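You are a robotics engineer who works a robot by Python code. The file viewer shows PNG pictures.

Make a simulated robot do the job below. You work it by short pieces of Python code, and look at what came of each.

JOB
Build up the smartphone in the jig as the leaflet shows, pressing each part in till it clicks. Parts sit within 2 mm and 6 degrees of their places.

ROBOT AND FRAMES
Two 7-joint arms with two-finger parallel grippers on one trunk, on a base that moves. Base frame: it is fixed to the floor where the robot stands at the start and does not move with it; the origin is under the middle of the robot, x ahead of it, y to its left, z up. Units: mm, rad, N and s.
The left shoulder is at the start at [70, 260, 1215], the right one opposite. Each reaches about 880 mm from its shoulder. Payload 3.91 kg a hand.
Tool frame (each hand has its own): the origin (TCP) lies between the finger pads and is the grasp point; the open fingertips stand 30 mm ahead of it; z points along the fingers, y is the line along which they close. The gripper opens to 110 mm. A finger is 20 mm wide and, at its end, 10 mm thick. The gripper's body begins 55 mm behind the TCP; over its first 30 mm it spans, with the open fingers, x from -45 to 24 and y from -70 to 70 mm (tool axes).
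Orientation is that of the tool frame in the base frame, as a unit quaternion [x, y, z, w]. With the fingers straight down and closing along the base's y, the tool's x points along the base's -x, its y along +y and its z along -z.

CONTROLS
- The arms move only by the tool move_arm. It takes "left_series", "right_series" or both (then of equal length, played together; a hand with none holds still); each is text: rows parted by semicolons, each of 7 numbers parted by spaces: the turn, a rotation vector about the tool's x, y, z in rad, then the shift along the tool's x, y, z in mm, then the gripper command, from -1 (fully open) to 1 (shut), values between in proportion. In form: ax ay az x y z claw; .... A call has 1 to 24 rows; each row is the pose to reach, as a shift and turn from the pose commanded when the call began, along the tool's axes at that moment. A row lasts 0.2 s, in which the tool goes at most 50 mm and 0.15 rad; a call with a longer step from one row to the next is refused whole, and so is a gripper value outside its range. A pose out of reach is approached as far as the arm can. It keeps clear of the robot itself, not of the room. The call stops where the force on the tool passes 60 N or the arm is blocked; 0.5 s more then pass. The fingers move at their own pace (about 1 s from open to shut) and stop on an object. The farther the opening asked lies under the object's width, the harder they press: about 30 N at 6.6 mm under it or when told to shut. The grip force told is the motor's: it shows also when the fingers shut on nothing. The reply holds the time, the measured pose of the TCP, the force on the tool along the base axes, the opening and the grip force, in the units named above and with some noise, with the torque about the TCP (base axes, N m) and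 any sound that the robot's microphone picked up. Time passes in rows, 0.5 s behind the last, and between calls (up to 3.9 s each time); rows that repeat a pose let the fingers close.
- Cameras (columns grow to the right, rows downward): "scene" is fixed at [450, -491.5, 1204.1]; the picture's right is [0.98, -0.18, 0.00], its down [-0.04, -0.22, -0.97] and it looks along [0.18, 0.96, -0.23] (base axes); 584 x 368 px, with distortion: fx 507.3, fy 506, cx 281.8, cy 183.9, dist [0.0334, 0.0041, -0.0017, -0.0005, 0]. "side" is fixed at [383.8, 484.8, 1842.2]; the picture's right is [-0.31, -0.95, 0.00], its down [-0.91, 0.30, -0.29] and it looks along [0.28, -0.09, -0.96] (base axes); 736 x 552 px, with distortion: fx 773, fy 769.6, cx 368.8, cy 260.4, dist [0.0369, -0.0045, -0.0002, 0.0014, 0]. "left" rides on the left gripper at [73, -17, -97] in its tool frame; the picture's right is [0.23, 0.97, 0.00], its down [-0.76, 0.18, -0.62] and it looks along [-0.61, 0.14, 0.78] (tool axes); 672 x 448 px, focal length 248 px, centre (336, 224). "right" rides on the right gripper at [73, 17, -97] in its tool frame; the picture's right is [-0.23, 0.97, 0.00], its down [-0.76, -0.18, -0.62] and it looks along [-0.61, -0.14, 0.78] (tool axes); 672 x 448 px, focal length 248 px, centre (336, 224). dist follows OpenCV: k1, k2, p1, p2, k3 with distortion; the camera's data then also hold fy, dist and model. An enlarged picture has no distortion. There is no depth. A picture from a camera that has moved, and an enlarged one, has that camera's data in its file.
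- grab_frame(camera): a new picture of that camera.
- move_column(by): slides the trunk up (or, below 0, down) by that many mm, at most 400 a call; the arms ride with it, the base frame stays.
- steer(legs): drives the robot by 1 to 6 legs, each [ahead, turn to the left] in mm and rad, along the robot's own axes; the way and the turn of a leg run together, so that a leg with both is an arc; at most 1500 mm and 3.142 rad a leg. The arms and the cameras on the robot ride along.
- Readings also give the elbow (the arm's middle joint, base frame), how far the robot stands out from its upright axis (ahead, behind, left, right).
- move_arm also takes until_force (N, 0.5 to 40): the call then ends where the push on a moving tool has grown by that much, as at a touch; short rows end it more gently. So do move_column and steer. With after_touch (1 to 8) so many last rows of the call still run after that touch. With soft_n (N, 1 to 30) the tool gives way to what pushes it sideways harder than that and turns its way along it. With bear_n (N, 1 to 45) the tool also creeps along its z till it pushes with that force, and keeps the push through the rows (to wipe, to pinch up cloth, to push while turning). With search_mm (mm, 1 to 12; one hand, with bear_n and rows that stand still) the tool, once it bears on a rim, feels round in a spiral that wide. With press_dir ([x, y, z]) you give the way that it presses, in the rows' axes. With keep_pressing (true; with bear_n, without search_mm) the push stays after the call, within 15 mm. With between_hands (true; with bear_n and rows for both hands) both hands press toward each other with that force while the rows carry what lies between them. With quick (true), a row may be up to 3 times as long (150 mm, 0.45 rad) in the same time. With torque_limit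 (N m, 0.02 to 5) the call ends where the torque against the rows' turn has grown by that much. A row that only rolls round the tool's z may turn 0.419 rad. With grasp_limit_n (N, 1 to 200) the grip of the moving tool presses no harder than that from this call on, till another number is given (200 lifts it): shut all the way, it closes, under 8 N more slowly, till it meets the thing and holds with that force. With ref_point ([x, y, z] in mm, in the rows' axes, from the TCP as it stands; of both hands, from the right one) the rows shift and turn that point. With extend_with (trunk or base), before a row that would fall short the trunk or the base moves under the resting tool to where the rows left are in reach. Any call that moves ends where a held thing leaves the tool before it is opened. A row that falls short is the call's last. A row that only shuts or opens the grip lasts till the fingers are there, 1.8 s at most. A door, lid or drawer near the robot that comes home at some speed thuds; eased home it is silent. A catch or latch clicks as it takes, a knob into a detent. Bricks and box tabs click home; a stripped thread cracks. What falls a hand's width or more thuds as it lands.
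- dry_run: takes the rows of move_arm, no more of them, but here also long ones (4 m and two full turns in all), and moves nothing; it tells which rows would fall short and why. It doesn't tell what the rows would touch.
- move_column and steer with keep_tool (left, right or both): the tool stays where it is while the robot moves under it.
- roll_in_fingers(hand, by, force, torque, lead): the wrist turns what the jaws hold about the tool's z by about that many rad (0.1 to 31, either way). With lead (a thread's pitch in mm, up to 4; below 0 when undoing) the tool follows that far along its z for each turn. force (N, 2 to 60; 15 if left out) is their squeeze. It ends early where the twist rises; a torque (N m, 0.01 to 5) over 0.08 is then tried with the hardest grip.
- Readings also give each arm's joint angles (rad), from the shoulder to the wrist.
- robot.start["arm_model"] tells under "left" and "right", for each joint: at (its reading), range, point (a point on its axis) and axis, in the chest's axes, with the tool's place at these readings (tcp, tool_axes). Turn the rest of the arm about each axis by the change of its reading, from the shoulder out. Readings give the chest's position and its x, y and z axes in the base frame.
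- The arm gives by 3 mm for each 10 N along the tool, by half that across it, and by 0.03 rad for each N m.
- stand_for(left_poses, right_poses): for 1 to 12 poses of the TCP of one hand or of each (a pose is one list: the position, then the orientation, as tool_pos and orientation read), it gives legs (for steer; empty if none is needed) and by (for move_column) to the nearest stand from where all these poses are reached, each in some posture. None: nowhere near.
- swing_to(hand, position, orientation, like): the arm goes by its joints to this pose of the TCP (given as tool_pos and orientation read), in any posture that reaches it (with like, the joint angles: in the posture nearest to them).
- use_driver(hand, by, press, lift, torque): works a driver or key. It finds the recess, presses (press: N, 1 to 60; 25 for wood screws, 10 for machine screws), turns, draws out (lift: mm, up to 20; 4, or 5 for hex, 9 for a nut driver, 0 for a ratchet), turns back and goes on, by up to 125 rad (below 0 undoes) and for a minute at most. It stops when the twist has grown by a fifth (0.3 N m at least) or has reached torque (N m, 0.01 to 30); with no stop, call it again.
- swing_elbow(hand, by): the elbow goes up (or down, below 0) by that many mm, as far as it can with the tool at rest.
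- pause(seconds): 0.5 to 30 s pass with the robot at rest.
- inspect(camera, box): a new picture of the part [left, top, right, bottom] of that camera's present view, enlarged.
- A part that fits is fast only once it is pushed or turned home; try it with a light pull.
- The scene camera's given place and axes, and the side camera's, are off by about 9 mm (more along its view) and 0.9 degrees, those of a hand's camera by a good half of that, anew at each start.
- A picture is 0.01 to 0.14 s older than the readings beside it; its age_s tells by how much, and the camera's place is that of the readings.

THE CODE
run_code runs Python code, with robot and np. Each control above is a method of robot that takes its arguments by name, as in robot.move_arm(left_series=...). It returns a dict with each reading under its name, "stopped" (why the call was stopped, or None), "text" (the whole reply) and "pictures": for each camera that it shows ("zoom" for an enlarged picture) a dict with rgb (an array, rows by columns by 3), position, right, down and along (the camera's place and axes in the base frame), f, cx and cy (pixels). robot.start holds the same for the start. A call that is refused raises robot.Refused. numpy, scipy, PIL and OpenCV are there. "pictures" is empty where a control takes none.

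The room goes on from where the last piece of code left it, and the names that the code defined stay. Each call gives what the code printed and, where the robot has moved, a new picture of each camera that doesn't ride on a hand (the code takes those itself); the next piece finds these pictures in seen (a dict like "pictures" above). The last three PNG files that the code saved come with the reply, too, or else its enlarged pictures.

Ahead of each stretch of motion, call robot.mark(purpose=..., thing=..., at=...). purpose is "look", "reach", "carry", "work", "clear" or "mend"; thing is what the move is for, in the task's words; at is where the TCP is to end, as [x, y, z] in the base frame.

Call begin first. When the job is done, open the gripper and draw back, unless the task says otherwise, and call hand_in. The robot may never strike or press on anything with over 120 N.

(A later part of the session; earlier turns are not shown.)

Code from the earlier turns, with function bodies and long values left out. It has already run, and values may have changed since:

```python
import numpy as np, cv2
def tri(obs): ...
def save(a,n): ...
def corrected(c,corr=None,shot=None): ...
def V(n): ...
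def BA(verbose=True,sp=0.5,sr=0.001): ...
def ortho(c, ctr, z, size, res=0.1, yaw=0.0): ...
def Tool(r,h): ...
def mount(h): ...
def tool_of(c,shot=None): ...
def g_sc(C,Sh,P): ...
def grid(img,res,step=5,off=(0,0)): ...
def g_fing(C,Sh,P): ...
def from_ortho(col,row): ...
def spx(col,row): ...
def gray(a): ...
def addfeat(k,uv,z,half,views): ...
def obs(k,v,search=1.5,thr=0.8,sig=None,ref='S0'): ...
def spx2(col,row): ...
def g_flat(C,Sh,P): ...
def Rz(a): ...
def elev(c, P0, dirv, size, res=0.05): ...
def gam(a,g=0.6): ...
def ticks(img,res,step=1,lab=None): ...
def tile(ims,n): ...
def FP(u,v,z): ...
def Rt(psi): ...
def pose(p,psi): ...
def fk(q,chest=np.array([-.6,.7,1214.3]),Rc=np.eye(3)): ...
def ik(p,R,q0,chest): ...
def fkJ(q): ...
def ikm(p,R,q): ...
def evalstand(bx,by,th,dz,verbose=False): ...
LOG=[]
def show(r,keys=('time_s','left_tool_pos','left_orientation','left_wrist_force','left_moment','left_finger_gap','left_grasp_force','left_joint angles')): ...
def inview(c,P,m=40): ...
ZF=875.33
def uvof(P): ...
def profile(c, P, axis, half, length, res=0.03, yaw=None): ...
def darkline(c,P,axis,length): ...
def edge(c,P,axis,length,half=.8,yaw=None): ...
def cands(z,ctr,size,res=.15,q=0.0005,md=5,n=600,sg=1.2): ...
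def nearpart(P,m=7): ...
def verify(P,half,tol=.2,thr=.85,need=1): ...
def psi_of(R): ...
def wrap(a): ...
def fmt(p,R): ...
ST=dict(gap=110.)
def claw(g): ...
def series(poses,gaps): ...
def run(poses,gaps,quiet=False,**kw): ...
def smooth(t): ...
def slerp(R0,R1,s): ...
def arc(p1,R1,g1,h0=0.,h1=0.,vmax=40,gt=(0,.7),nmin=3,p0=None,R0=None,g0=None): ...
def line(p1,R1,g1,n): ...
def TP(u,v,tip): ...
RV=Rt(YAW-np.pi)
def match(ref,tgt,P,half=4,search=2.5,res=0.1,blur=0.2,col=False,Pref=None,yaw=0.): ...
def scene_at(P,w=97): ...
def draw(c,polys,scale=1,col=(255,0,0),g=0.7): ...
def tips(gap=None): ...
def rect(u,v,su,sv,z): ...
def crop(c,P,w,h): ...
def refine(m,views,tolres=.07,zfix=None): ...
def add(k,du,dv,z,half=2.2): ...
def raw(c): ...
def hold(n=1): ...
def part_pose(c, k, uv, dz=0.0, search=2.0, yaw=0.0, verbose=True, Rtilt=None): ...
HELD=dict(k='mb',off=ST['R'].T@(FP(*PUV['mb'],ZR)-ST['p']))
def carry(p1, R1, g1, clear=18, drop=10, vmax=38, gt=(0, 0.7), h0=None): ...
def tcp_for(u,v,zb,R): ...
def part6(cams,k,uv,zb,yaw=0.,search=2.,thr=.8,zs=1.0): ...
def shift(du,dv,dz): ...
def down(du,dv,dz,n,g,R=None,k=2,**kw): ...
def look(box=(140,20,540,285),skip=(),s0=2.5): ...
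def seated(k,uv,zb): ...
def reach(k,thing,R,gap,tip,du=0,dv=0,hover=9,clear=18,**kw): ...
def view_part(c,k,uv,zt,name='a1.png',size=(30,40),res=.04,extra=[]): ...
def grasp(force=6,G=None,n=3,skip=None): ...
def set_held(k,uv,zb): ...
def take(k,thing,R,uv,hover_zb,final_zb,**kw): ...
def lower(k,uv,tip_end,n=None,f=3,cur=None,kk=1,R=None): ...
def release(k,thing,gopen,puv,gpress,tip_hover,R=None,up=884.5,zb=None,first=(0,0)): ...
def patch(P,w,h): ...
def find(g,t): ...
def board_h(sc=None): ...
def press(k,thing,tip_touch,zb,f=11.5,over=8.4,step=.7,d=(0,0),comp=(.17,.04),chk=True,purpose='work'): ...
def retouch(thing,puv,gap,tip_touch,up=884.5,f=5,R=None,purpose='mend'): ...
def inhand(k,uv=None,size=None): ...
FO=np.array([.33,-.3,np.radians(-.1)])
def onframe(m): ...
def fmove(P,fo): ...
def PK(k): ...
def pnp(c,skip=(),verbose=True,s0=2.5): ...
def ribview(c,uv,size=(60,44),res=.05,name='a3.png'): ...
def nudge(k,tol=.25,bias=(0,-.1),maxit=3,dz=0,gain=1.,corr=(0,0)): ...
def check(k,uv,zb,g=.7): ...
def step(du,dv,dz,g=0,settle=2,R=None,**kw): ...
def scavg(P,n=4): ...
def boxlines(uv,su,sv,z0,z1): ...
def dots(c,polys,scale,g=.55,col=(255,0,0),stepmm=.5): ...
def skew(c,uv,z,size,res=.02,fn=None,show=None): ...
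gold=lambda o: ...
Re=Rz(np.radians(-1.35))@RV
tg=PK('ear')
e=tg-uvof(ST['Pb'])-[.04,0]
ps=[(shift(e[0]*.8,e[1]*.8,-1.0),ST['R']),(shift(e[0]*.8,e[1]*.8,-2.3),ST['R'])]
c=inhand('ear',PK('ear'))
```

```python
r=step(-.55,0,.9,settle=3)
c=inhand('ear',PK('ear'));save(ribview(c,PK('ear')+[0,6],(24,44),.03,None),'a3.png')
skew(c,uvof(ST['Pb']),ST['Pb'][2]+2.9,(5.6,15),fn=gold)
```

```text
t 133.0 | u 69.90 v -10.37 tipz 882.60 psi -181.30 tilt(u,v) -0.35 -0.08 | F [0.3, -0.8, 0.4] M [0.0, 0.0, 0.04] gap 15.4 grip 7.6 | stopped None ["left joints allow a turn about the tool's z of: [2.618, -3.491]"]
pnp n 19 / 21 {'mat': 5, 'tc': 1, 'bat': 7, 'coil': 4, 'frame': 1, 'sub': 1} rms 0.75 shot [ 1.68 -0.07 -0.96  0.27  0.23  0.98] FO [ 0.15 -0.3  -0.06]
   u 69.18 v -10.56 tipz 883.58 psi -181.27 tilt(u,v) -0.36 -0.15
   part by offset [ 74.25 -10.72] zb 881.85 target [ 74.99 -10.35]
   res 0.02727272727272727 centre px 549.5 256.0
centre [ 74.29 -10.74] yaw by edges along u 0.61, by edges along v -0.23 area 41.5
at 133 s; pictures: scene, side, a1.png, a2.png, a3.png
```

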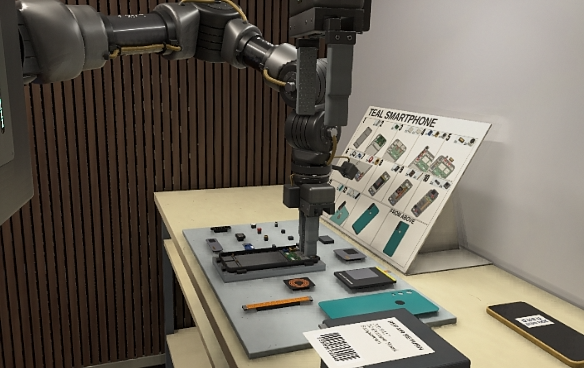

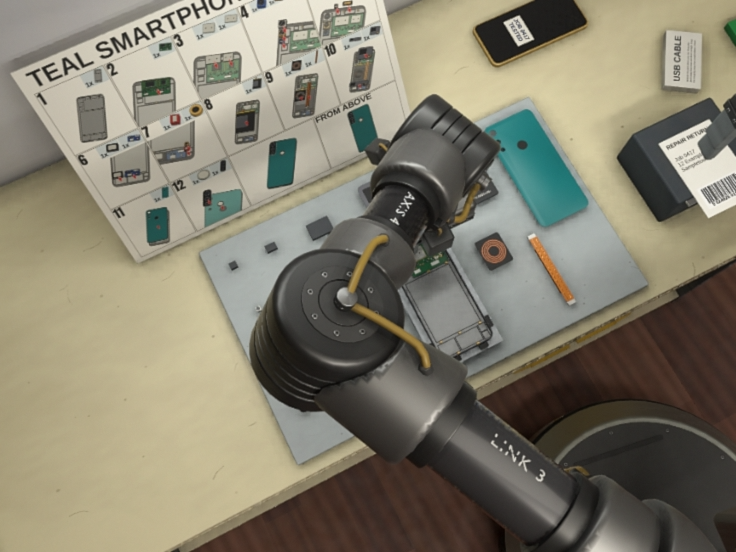

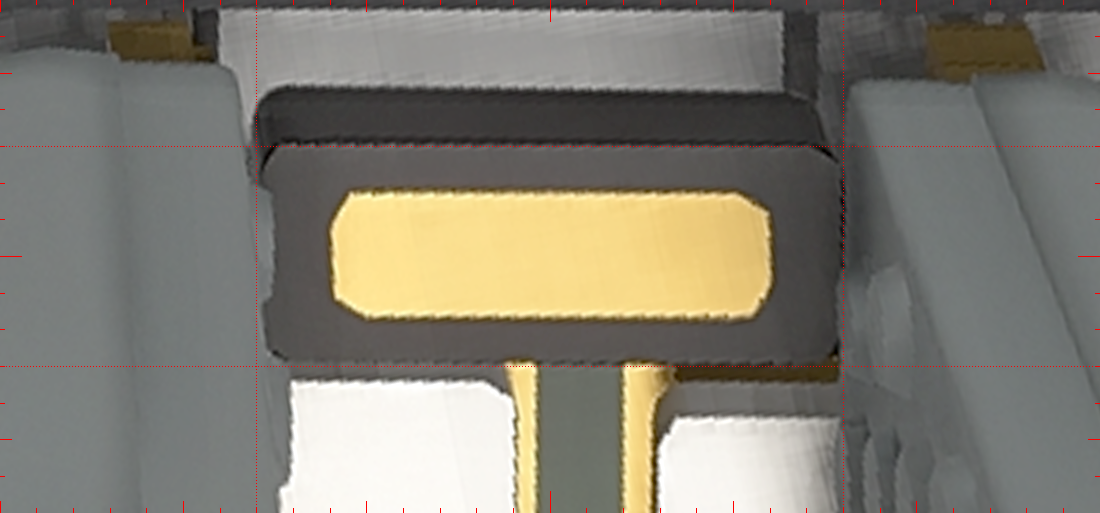

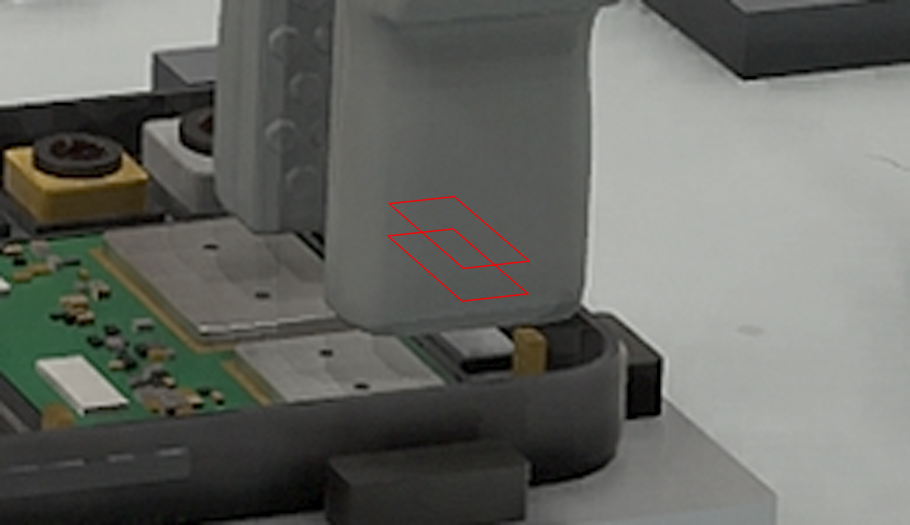

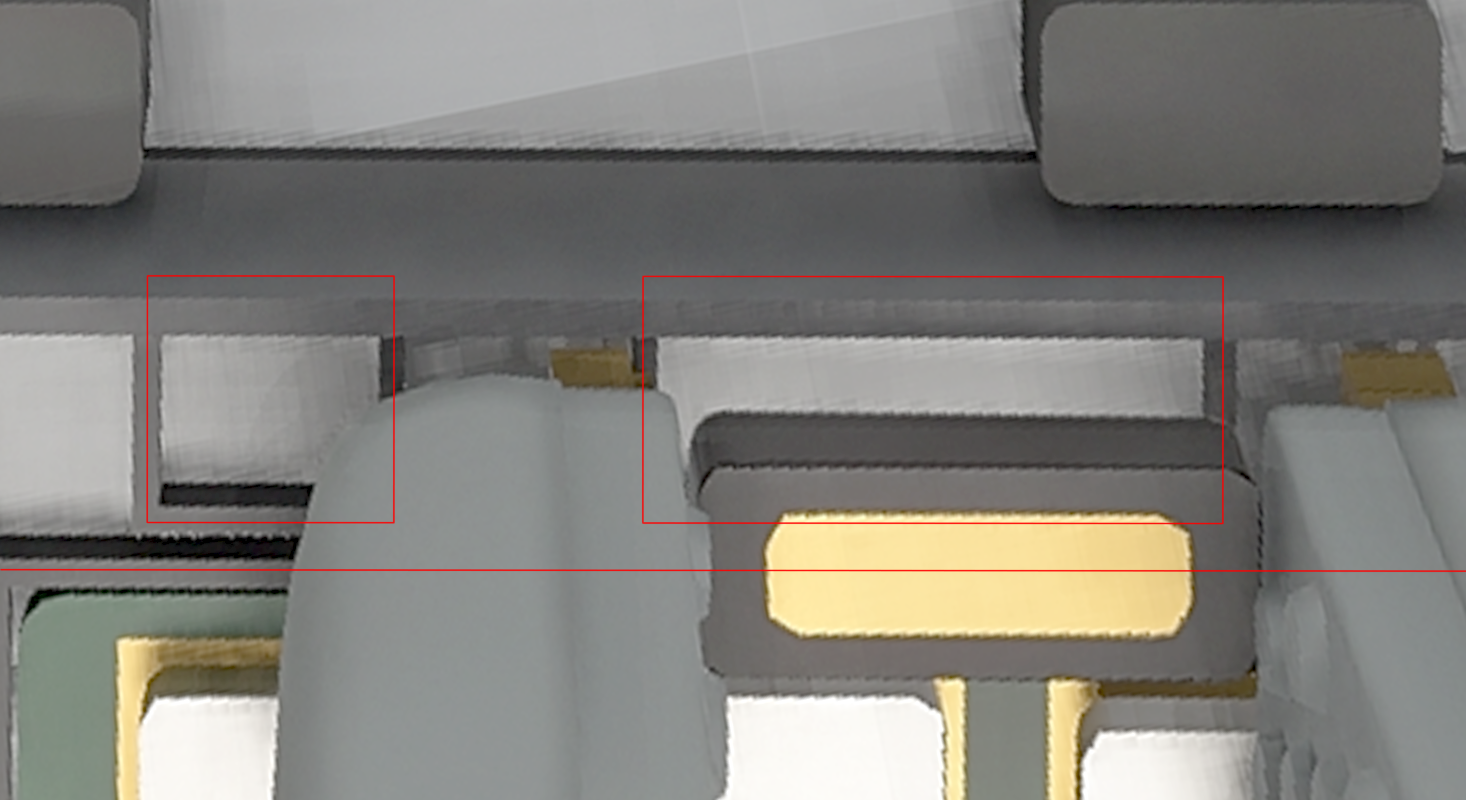

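```python
ps=[(shift(0,0,-1.1),ST['R']),(shift(.1,0,-1.2),ST['R']),(shift(.45,0,-1.2),ST['R'])]
r=run(ps+[ps[-1]]*2,[0]*5)
c=inhand('ear',PK('ear'));save(ribview(c,PK('ear')+[0,6],(24,44),.03,None),'a3.png')
skew(c,uvof(ST['Pb']),ST['Pb'][2]+2.9,(5.6,15),fn=gold)
```

```text
t 134.0 | u 67.76 v -9.22 tipz 880.20 psi -181.30 tilt(u,v) -0.35 -0.08 | F [0.8, 0.2, 0.0] M [0.01, -0.01, -0.01] gap 15.4 grip 8.1 | stopped None ["left joints allow a turn about the tool's z of: [2.618, -3.491]"]
pnp n 17 / 19 {'mat': 4, 'tc': 1, 'bat': 7, 'coil': 4, 'frame': 1} rms 0.69 shot [-0.36 -0.81  0.32  0.05 -1.06  2.22] FO [ 0.15 -0.3  -0.06]
   u 69.55 v -10.17 tipz 882.06 psi -181.28 tilt(u,v) -0.39 -0.13
   part by offset [ 74.6  -10.31] zb 880.32 target [ 74.99 -10.35]
   res 0.02727272727272727 centre px 549.5 256.0
centre [ 74.65 -10.36] yaw by edges along u 0.70, by edges along v -0.23 area 41.4
at 134 s; pictures: scene, side, a1.png, a2.png, a3.png
```

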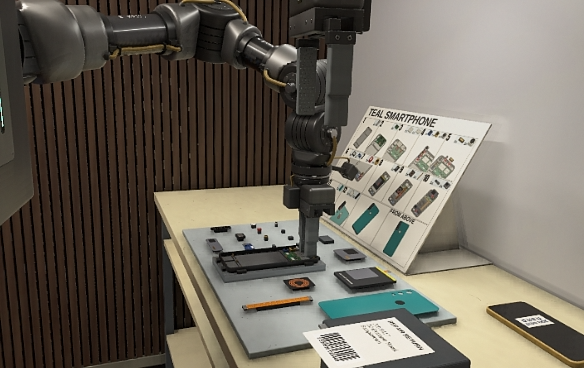

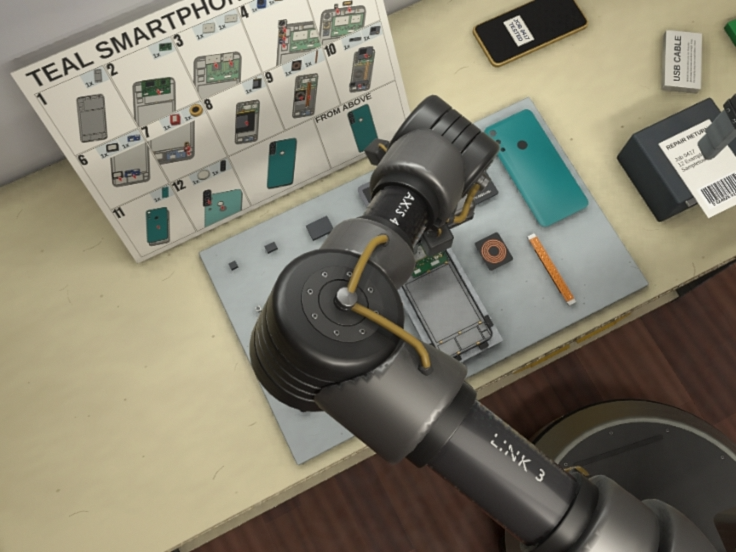

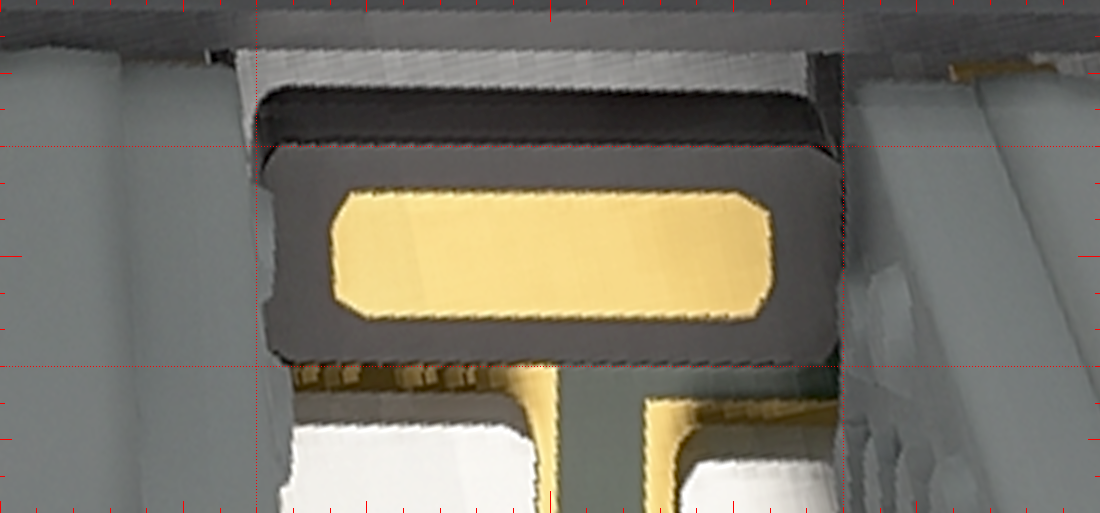

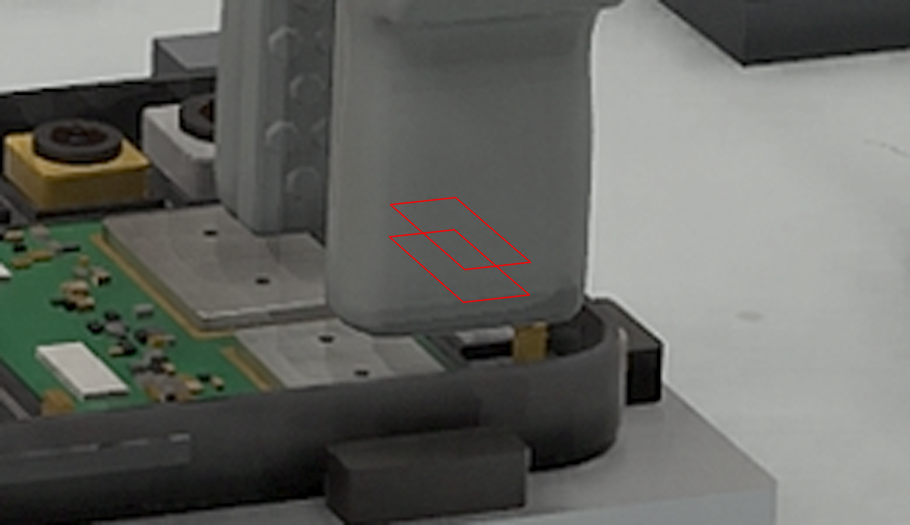

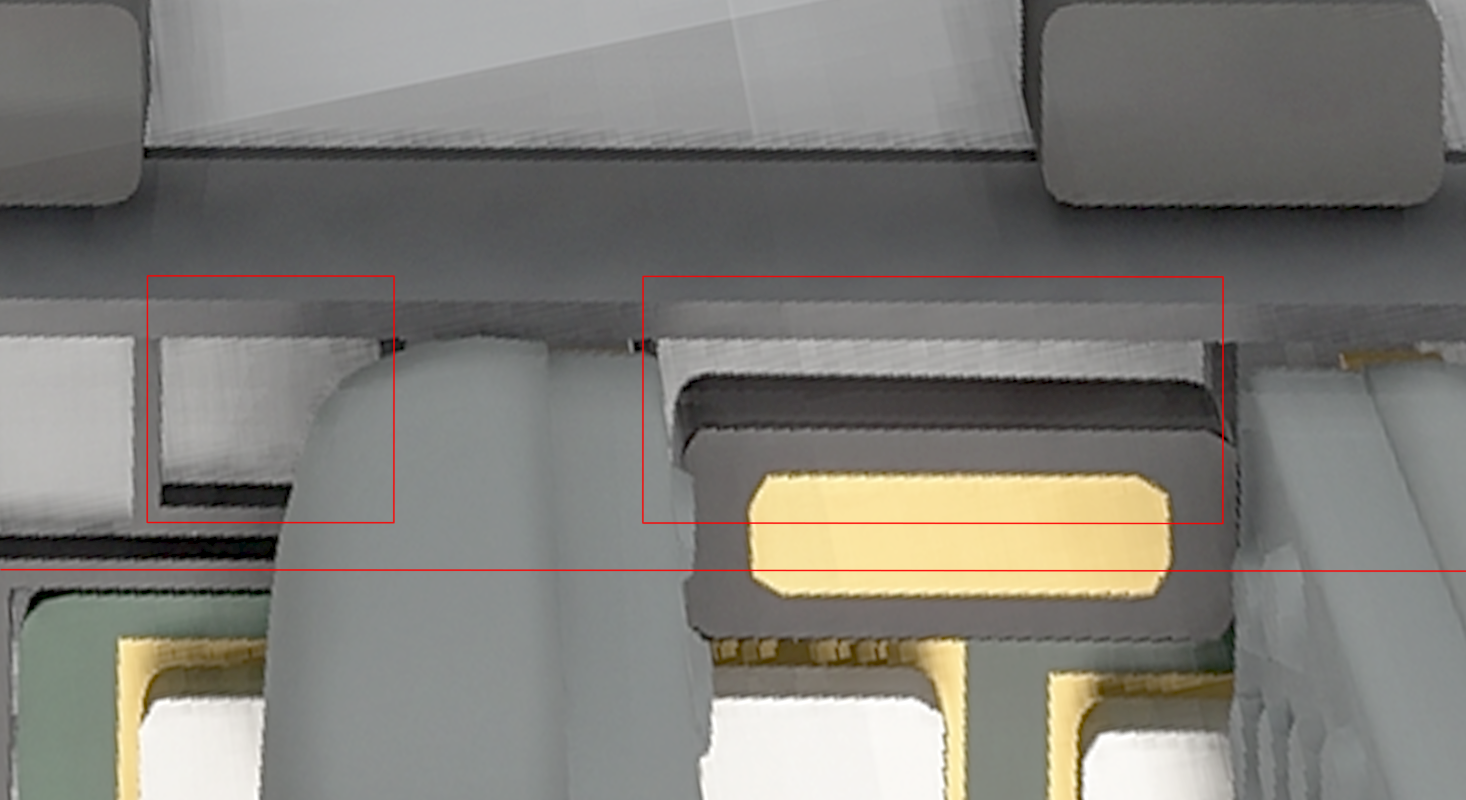

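```python
r=step(.3,0,-.15,settle=2)
c=inhand('ear',PK('ear'));save(ribview(c,PK('ear')+[0,6],(24,44),.03,None),'a3.png')
skew(c,uvof(ST['Pb']),ST['Pb'][2]+2.9,(5.6,15),fn=gold)
```

```text
t 134.7 | u 67.86 v -9.23 tipz 880.20 psi -181.30 tilt(u,v) -0.35 -0.08 | F [0.3, -1.4, -0.3] M [0.05, -0.05, 0.01] gap 15.4 grip 7.6 | stopped None ["left joints allow a turn about the tool's z of: [2.618, -3.491]"]
pnp n 18 / 20 {'mat': 5, 'tc': 1, 'bat': 7, 'coil': 4, 'frame': 1} rms 0.70 shot [-0.38 -0.62  0.34  0.02 -1.02  2.25] FO [ 0.15 -0.3  -0.06]
   u 69.62 v -10.14 tipz 882.10 psi -181.27 tilt(u,v) -0.40 -0.13
   part by offset [ 74.67 -10.29] zb 880.36 target [ 74.99 -10.35]
   res 0.02727272727272727 centre px 549.5 256.0
centre [ 74.71 -10.33] yaw by edges along u 0.77, by edges along v -0.22 area 41.5
at 135 s; pictures: scene, side, a1.png, a2.png, a3.png
```

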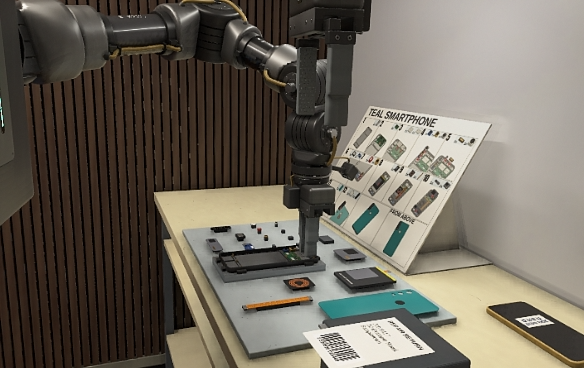

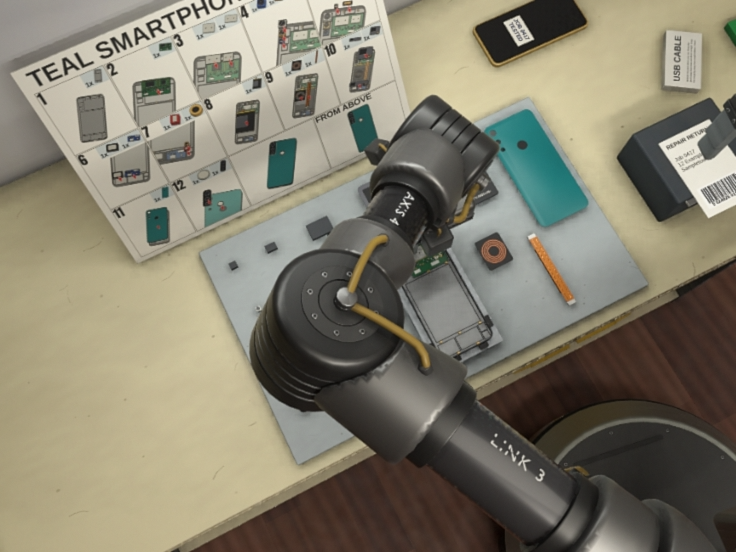

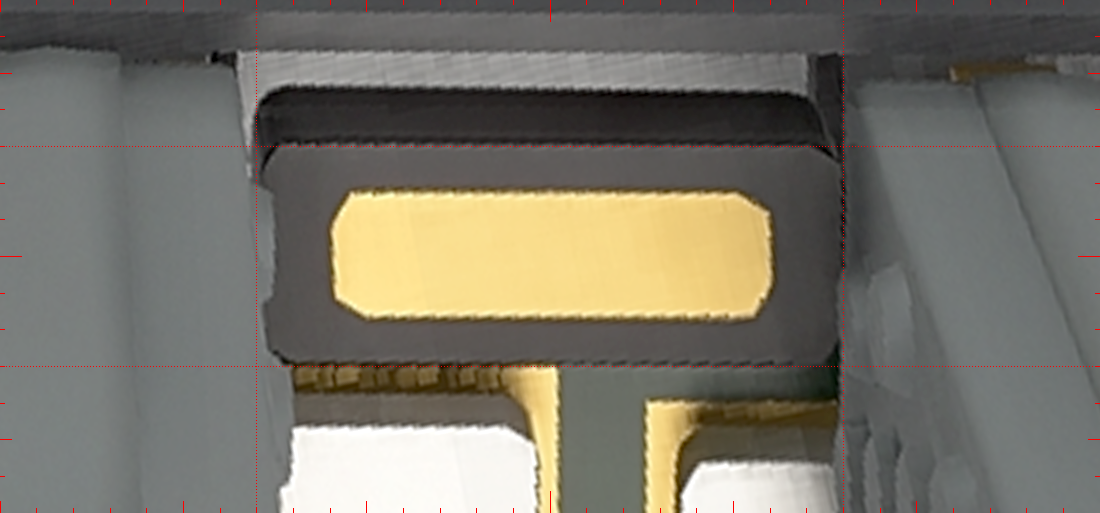

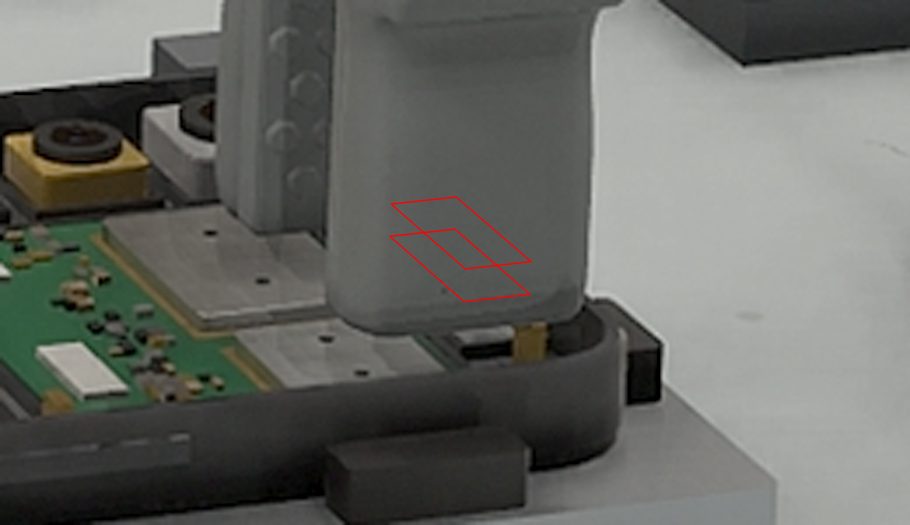

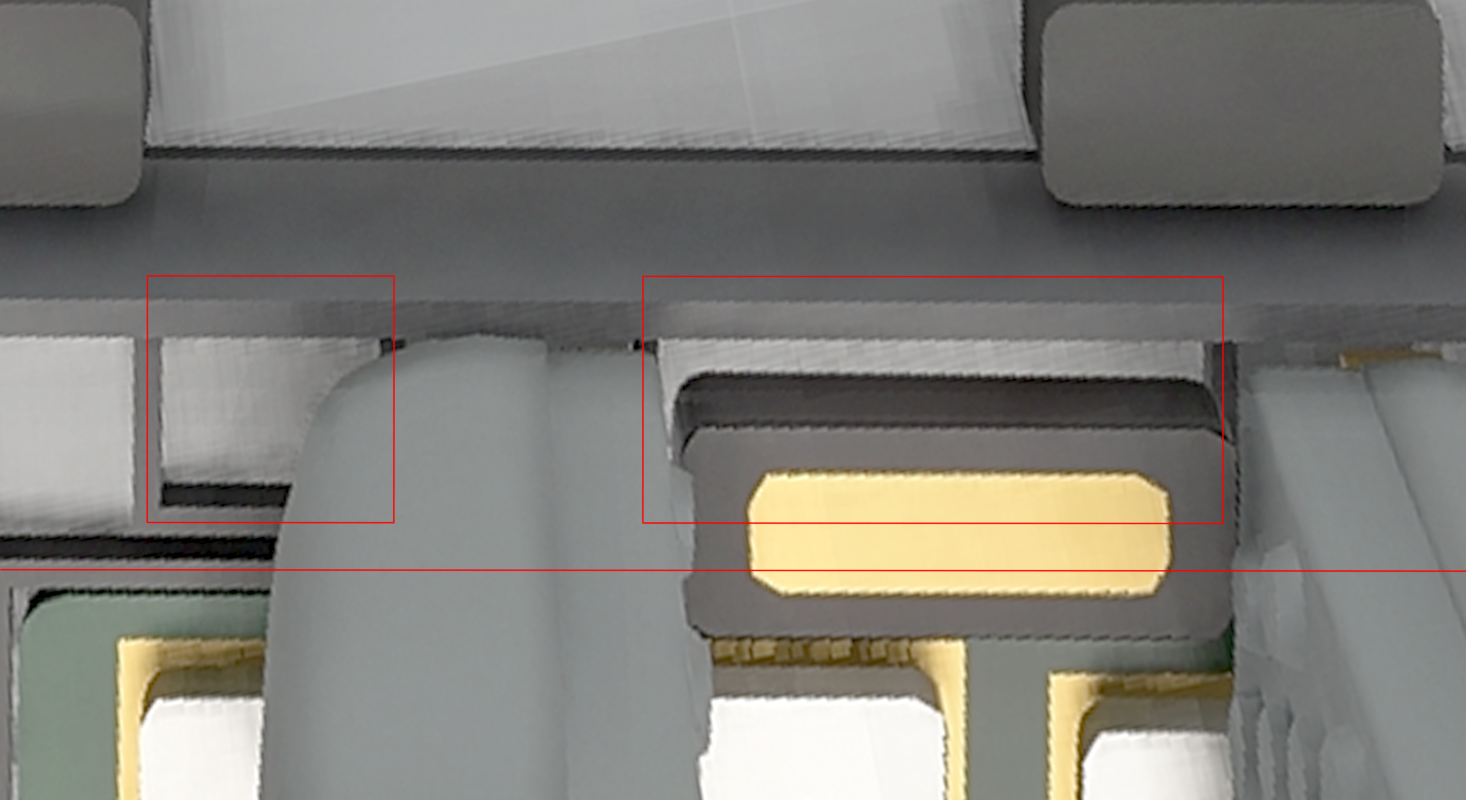

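```python
r=step(.3,0,0,settle=2)
c=inhand('ear',PK('ear'));save(ribview(c,PK('ear')+[0,6],(24,44),.03,None),'a3.png')
skew(c,uvof(ST['Pb']),ST['Pb'][2]+2.9,(5.6,15),fn=gold)
```

```text
t 135.4 | u 67.76 v -9.22 tipz 880.20 psi -181.30 tilt(u,v) -0.35 -0.08 | F [-0.6, -0.7, -0.4] M [-0.05, 0.0, 0.03] gap 15.4 grip 7.1 | stopped None ["left joints allow a turn about the tool's z of: [2.618, -3.491]"]
pnp n 18 / 19 {'mat': 5, 'tc': 1, 'bat': 7, 'coil': 4, 'frame': 1} rms 0.76 shot [-0.39 -0.81  0.45  0.04 -1.02  2.21] FO [ 0.15 -0.3  -0.06]
   u 69.55 v -10.14 tipz 882.05 psi -181.27 tilt(u,v) -0.39 -0.13
   part by offset [ 74.61 -10.29] zb 880.32 target [ 74.99 -10.35]
   res 0.02727272727272727 centre px 549.5 256.0
centre [ 74.65 -10.34] yaw by edges along u 0.59, by edges along v -0.23 area 41.5
at 135 s; pictures: scene, side, a1.png, a2.png, a3.png
```

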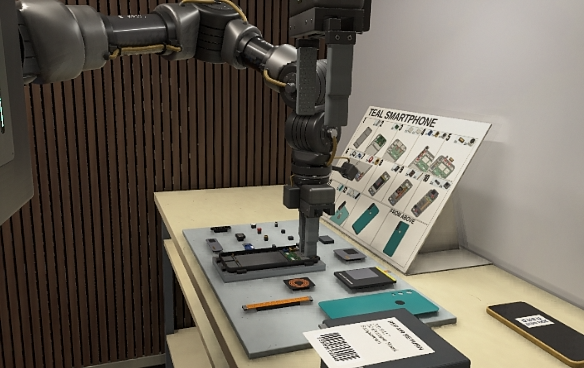

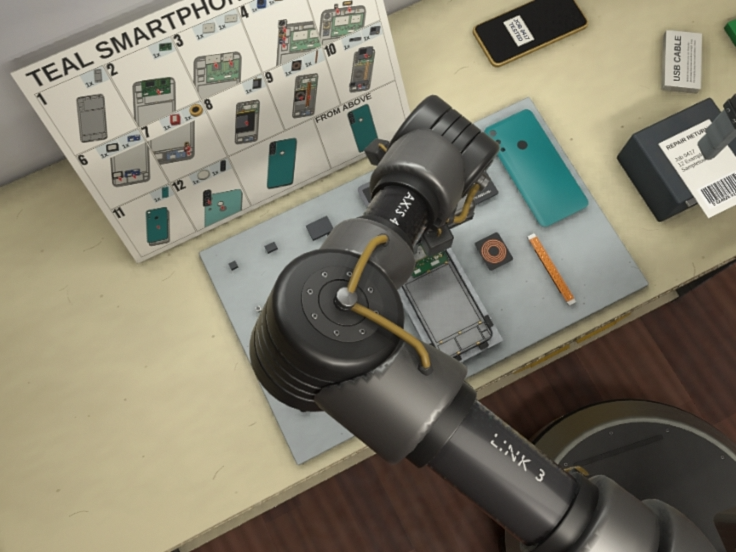

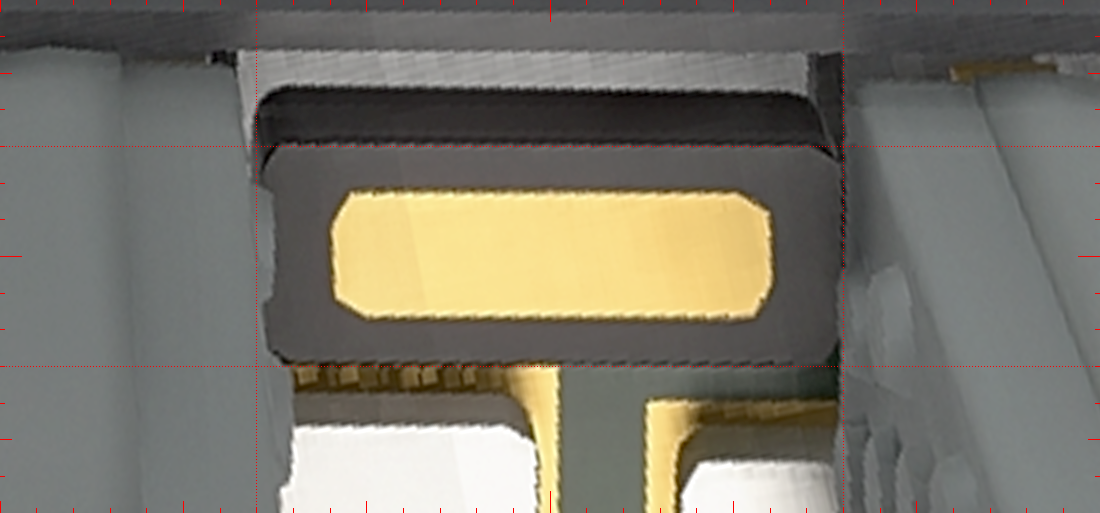

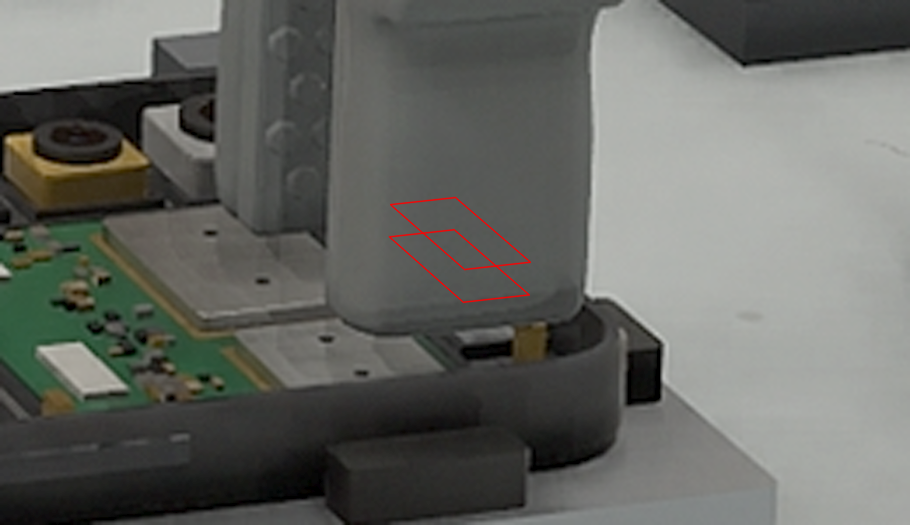

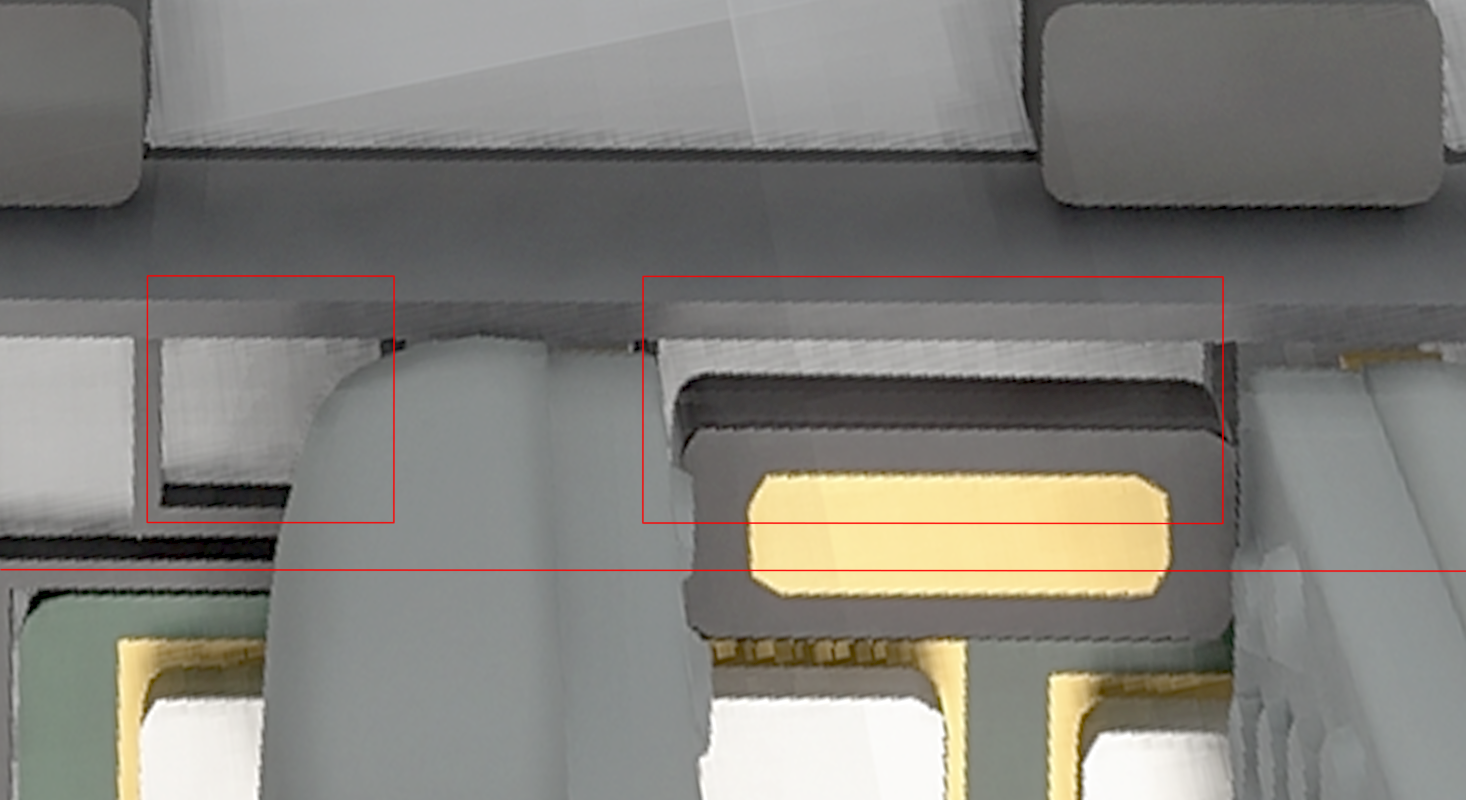

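```python
print(LOG[-1]['text'])
k_=[k for k in LOG[-1] if 'joint' in k and 'left' in k];print(k_)
for r_ in LOG[-16:]: print(r_['time_s'],r_[k_[0]],r_['left_tool_pos'],r_.get('chest_position'))
save(np.zeros((8,8,3),np.uint8),'a1.png')
```

```text
time_s: 135.4
left_tool_pos: [664.6, 330.7, 910.2]
left_orientation: [0.998, 0.068, -0.003, 0.001]
left_wrist_force: [-0.6, -0.7, -0.4]
left_mean force: [-0.03, -0.34, -0.03]
left_moment: [-0.05, 0.0, 0.03]
left_finger_gap: 15.4
left_grasp_force: 7.1
left_joint angles: [1.791, 0.693, -2.112, 1.71, -1.154, 0.12, -0.44]
left_elbow: [511.9, 482.4, 1268.8]
right_tool_pos: [593.7, 19.8, 1180.4]
right_orientation: [-0.002, 1.0, -0.001, 0.0]
right_wrist_force: [-0.2, -0.3, -0.8]
right_mean force: [-0.37, -0.18, 0.45]
right_moment: [0.04, -0.05, 0.02]
right_finger_gap: 110.3
right_grasp_force: 0.1
right_joint angles: [2.351, -0.056, -1.899, 1.614, -1.148, 0.763, -3.007]
right_elbow: [479.7, -211.5, 1474.7]
left joints allow a turn about the tool's z of: [2.618, -3.491]
trunk travel left (down, up): [-726.0, 214.0]
robot x, y, heading: [134.2, 0.2, 0.002]
stands out: [629.0, 284.0, 564.0, 323.0]
chest position: [136.6, 0.4, 1215.7]
chest axes: [[1.0, 0.0018, -0.0002], [-0.0018, 1.0, -0.0002], [0.0002, 0.0002, 1.0]]
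['left_joint angles', "left joints allow a turn about the tool's z of"]
116.4 [1.749, 0.792, -2.014, 1.703, -1.241, 0.089, 1.047] [659.5, 364.9, 914.9] None
117.3 [1.744, 0.792, -2.014, 1.698, -1.236, 0.086, 1.044] [660.0, 364.9, 910.8] None
118.0 [1.744, 0.792, -2.014, 1.698, -1.236, 0.086, 1.044] [660.1, 365.0, 910.8] None
118.7 [1.744, 0.792, -2.014, 1.696, -1.236, 0.087, 1.042] [660.1, 365.1, 910.8] None
119.9 [1.745, 0.791, -2.011, 1.707, -1.239, 0.086, 1.054] [659.0, 364.6, 912.5] None
122.1 [1.738, 0.787, -2.007, 1.702, -1.237, 0.082, 1.052] [660.6, 362.7, 910.8] None
126.0 [1.838, 0.939, -2.18, 1.834, -1.155, 0.049, -0.553] [614.2, 418.5, 904.3] None
126.9 [1.824, 0.939, -2.182, 1.826, -1.145, 0.042, -0.56] [615.6, 418.5, 900.1] None
128.1 [1.82, 0.937, -2.18, 1.822, -1.143, 0.04, -0.56] [616.0, 419.1, 897.9] None
130.2 [1.796, 0.695, -2.112, 1.716, -1.155, 0.122, -0.438] [664.9, 332.7, 913.0] None
131.1 [1.791, 0.691, -2.112, 1.709, -1.154, 0.12, -0.442] [666.8, 331.4, 911.9] None
132.0 [1.792, 0.691, -2.112, 1.709, -1.154, 0.12, -0.442] [666.9, 331.3, 911.9] None
133.0 [1.792, 0.693, -2.11, 1.714, -1.155, 0.12, -0.438] [666.9, 329.9, 912.6] None
134.0 [1.791, 0.693, -2.112, 1.71, -1.154, 0.12, -0.44] [664.6, 330.7, 910.2] None
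134.7 [1.791, 0.693, -2.112, 1.71, -1.154, 0.12, -0.44] [664.7, 330.7, 910.2] None
135.4 [1.791, 0.693, -2.112, 1.71, -1.154, 0.12, -0.44] [664.6, 330.7, 910.2] None
at 135 s; pictures: a1.png
```

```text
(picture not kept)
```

```python
r=step(.35,0,0,settle=2);print(r['left_joint angles'],r.get('left_mean force'))
c=inhand('ear',PK('ear'));save(ribview(c,PK('ear')+[0,6],(24,44),.03,None),'a3.png')
skew(c,uvof(ST['Pb']),ST['Pb'][2]+2.9,(5.6,15),fn=gold)
```

```text
t 136.1 | u 68.19 v -9.08 tipz 879.90 psi -181.30 tilt(u,v) -0.35 -0.08 | F [0.7, 0.6, 0.3] M [0.02, 0.0, 0.0] gap 15.4 grip 7.8 | stopped None ["left joints allow a turn about the tool's z of: [2.618, -3.491]"]
[1.789, 0.693, -2.112, 1.709, -1.154, 0.12, -0.442] [-1.37, 0.03, 0.39]
pnp n 18 / 19 {'mat': 5, 'tc': 1, 'bat': 7, 'coil': 4, 'frame': 1} rms 0.75 shot [-0.25 -1.22  0.57 -0.06 -1.03  2.35] FO [ 0.15 -0.3  -0.06]
   u 69.95 v -10.02 tipz 881.82 psi -181.25 tilt(u,v) -0.41 -0.12
   part by offset [ 74.99 -10.16] zb 880.08 target [ 74.99 -10.35]
   res 0.02727272727272727 centre px 549.5 256.0
centre [ 75.04 -10.21] yaw by edges along u 0.72, by edges along v -0.20 area 41.3
at 136 s; pictures: scene, side, a1.png, a2.png, a3.png
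```

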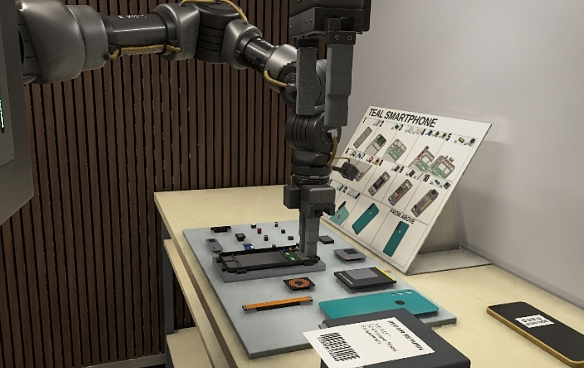

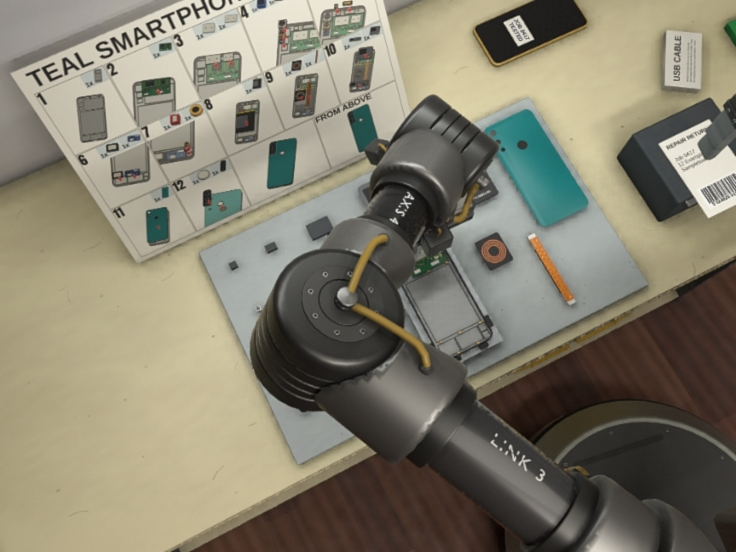

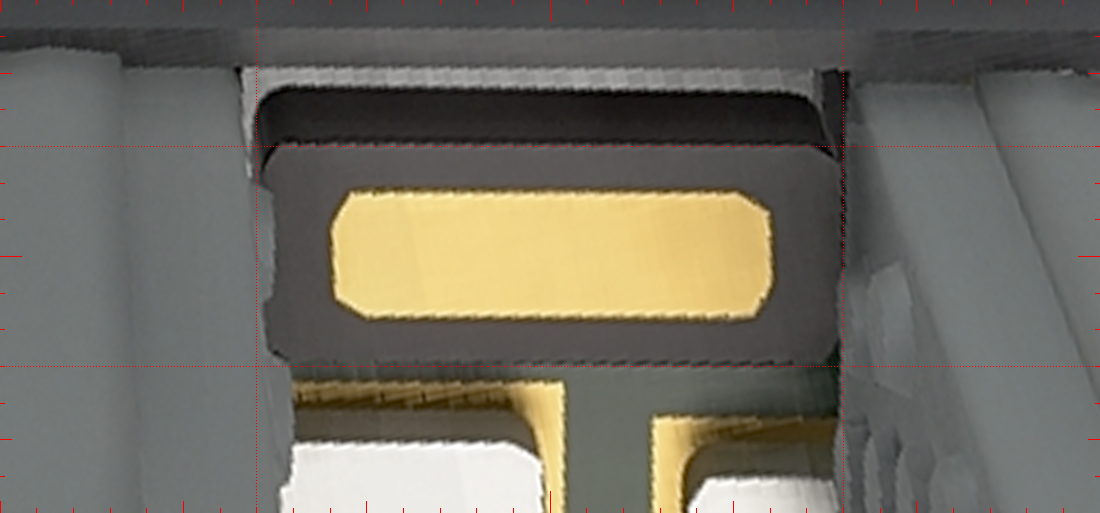

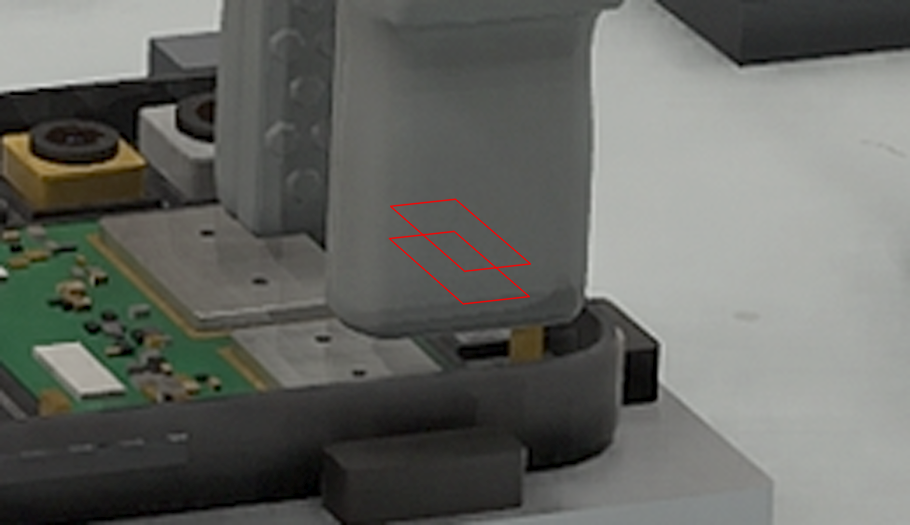

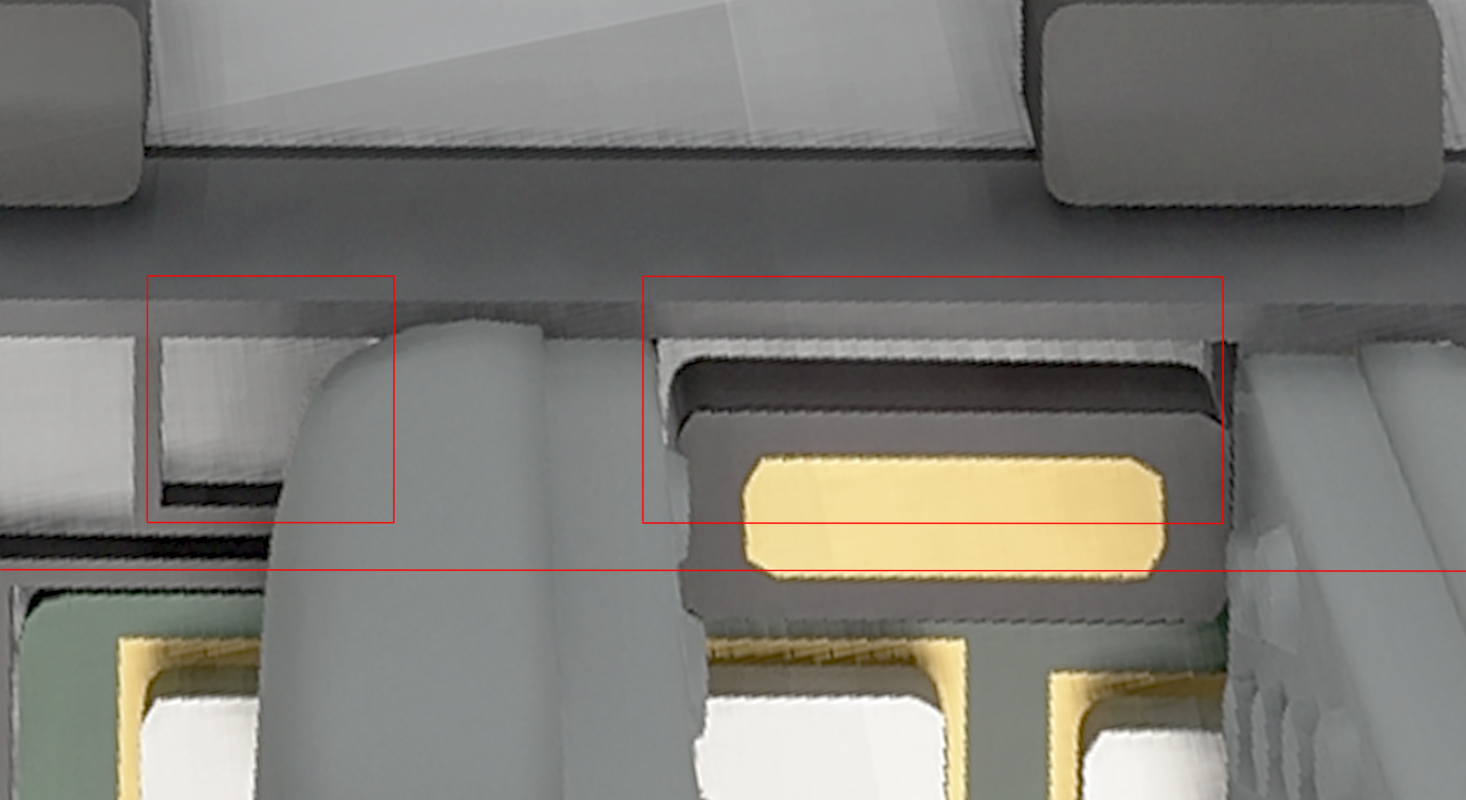

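```python
robot.mark(purpose='clear',thing='earpiece',at=[float(x) for x in ST['p']+[0,0,2]])
r=run(hold(1),[19.0],grasp_limit_n=8)
c=check('ear',None,ZF+1.4)
skew(c,PK('ear'),ZF+1.4+2.9,(5.6,15),fn=gold)
save(ribview(c,PK('ear')+[0,6],(24,44),.03,None),'a3.png')
```

```text
t 136.7 | u 69.26 v -9.35 tipz 881.40 psi -181.30 tilt(u,v) -0.47 -0.07 | F [-0.8, -0.6, -0.4] M [0.0, 0.03, 0.01] gap 19.1 grip 0.1 | stopped None ["left joints allow a turn about the tool's z of: [2.618, -3.491]"]
pnp n 20 / 21 {'mat': 5, 'tc': 1, 'bat': 7, 'coil': 4, 'mb_in': 1, 'shB_in': 1, 'shS_in': 1} rms 0.74 shot [-0.94 -0.82 -0.28  0.36 -0.27  1.33] FO [ 0.07 -0.1   0.  ]
   u 70.07 v -9.91 tipz 882.59 psi -181.26 tilt(u,v) -0.49 -0.13
centre [75.39 -9.97] yaw by edges along u 0.94, by edges along v -0.91 area 41.0
at 137 s; pictures: scene, side, a1.png, a2.png, a3.png
```

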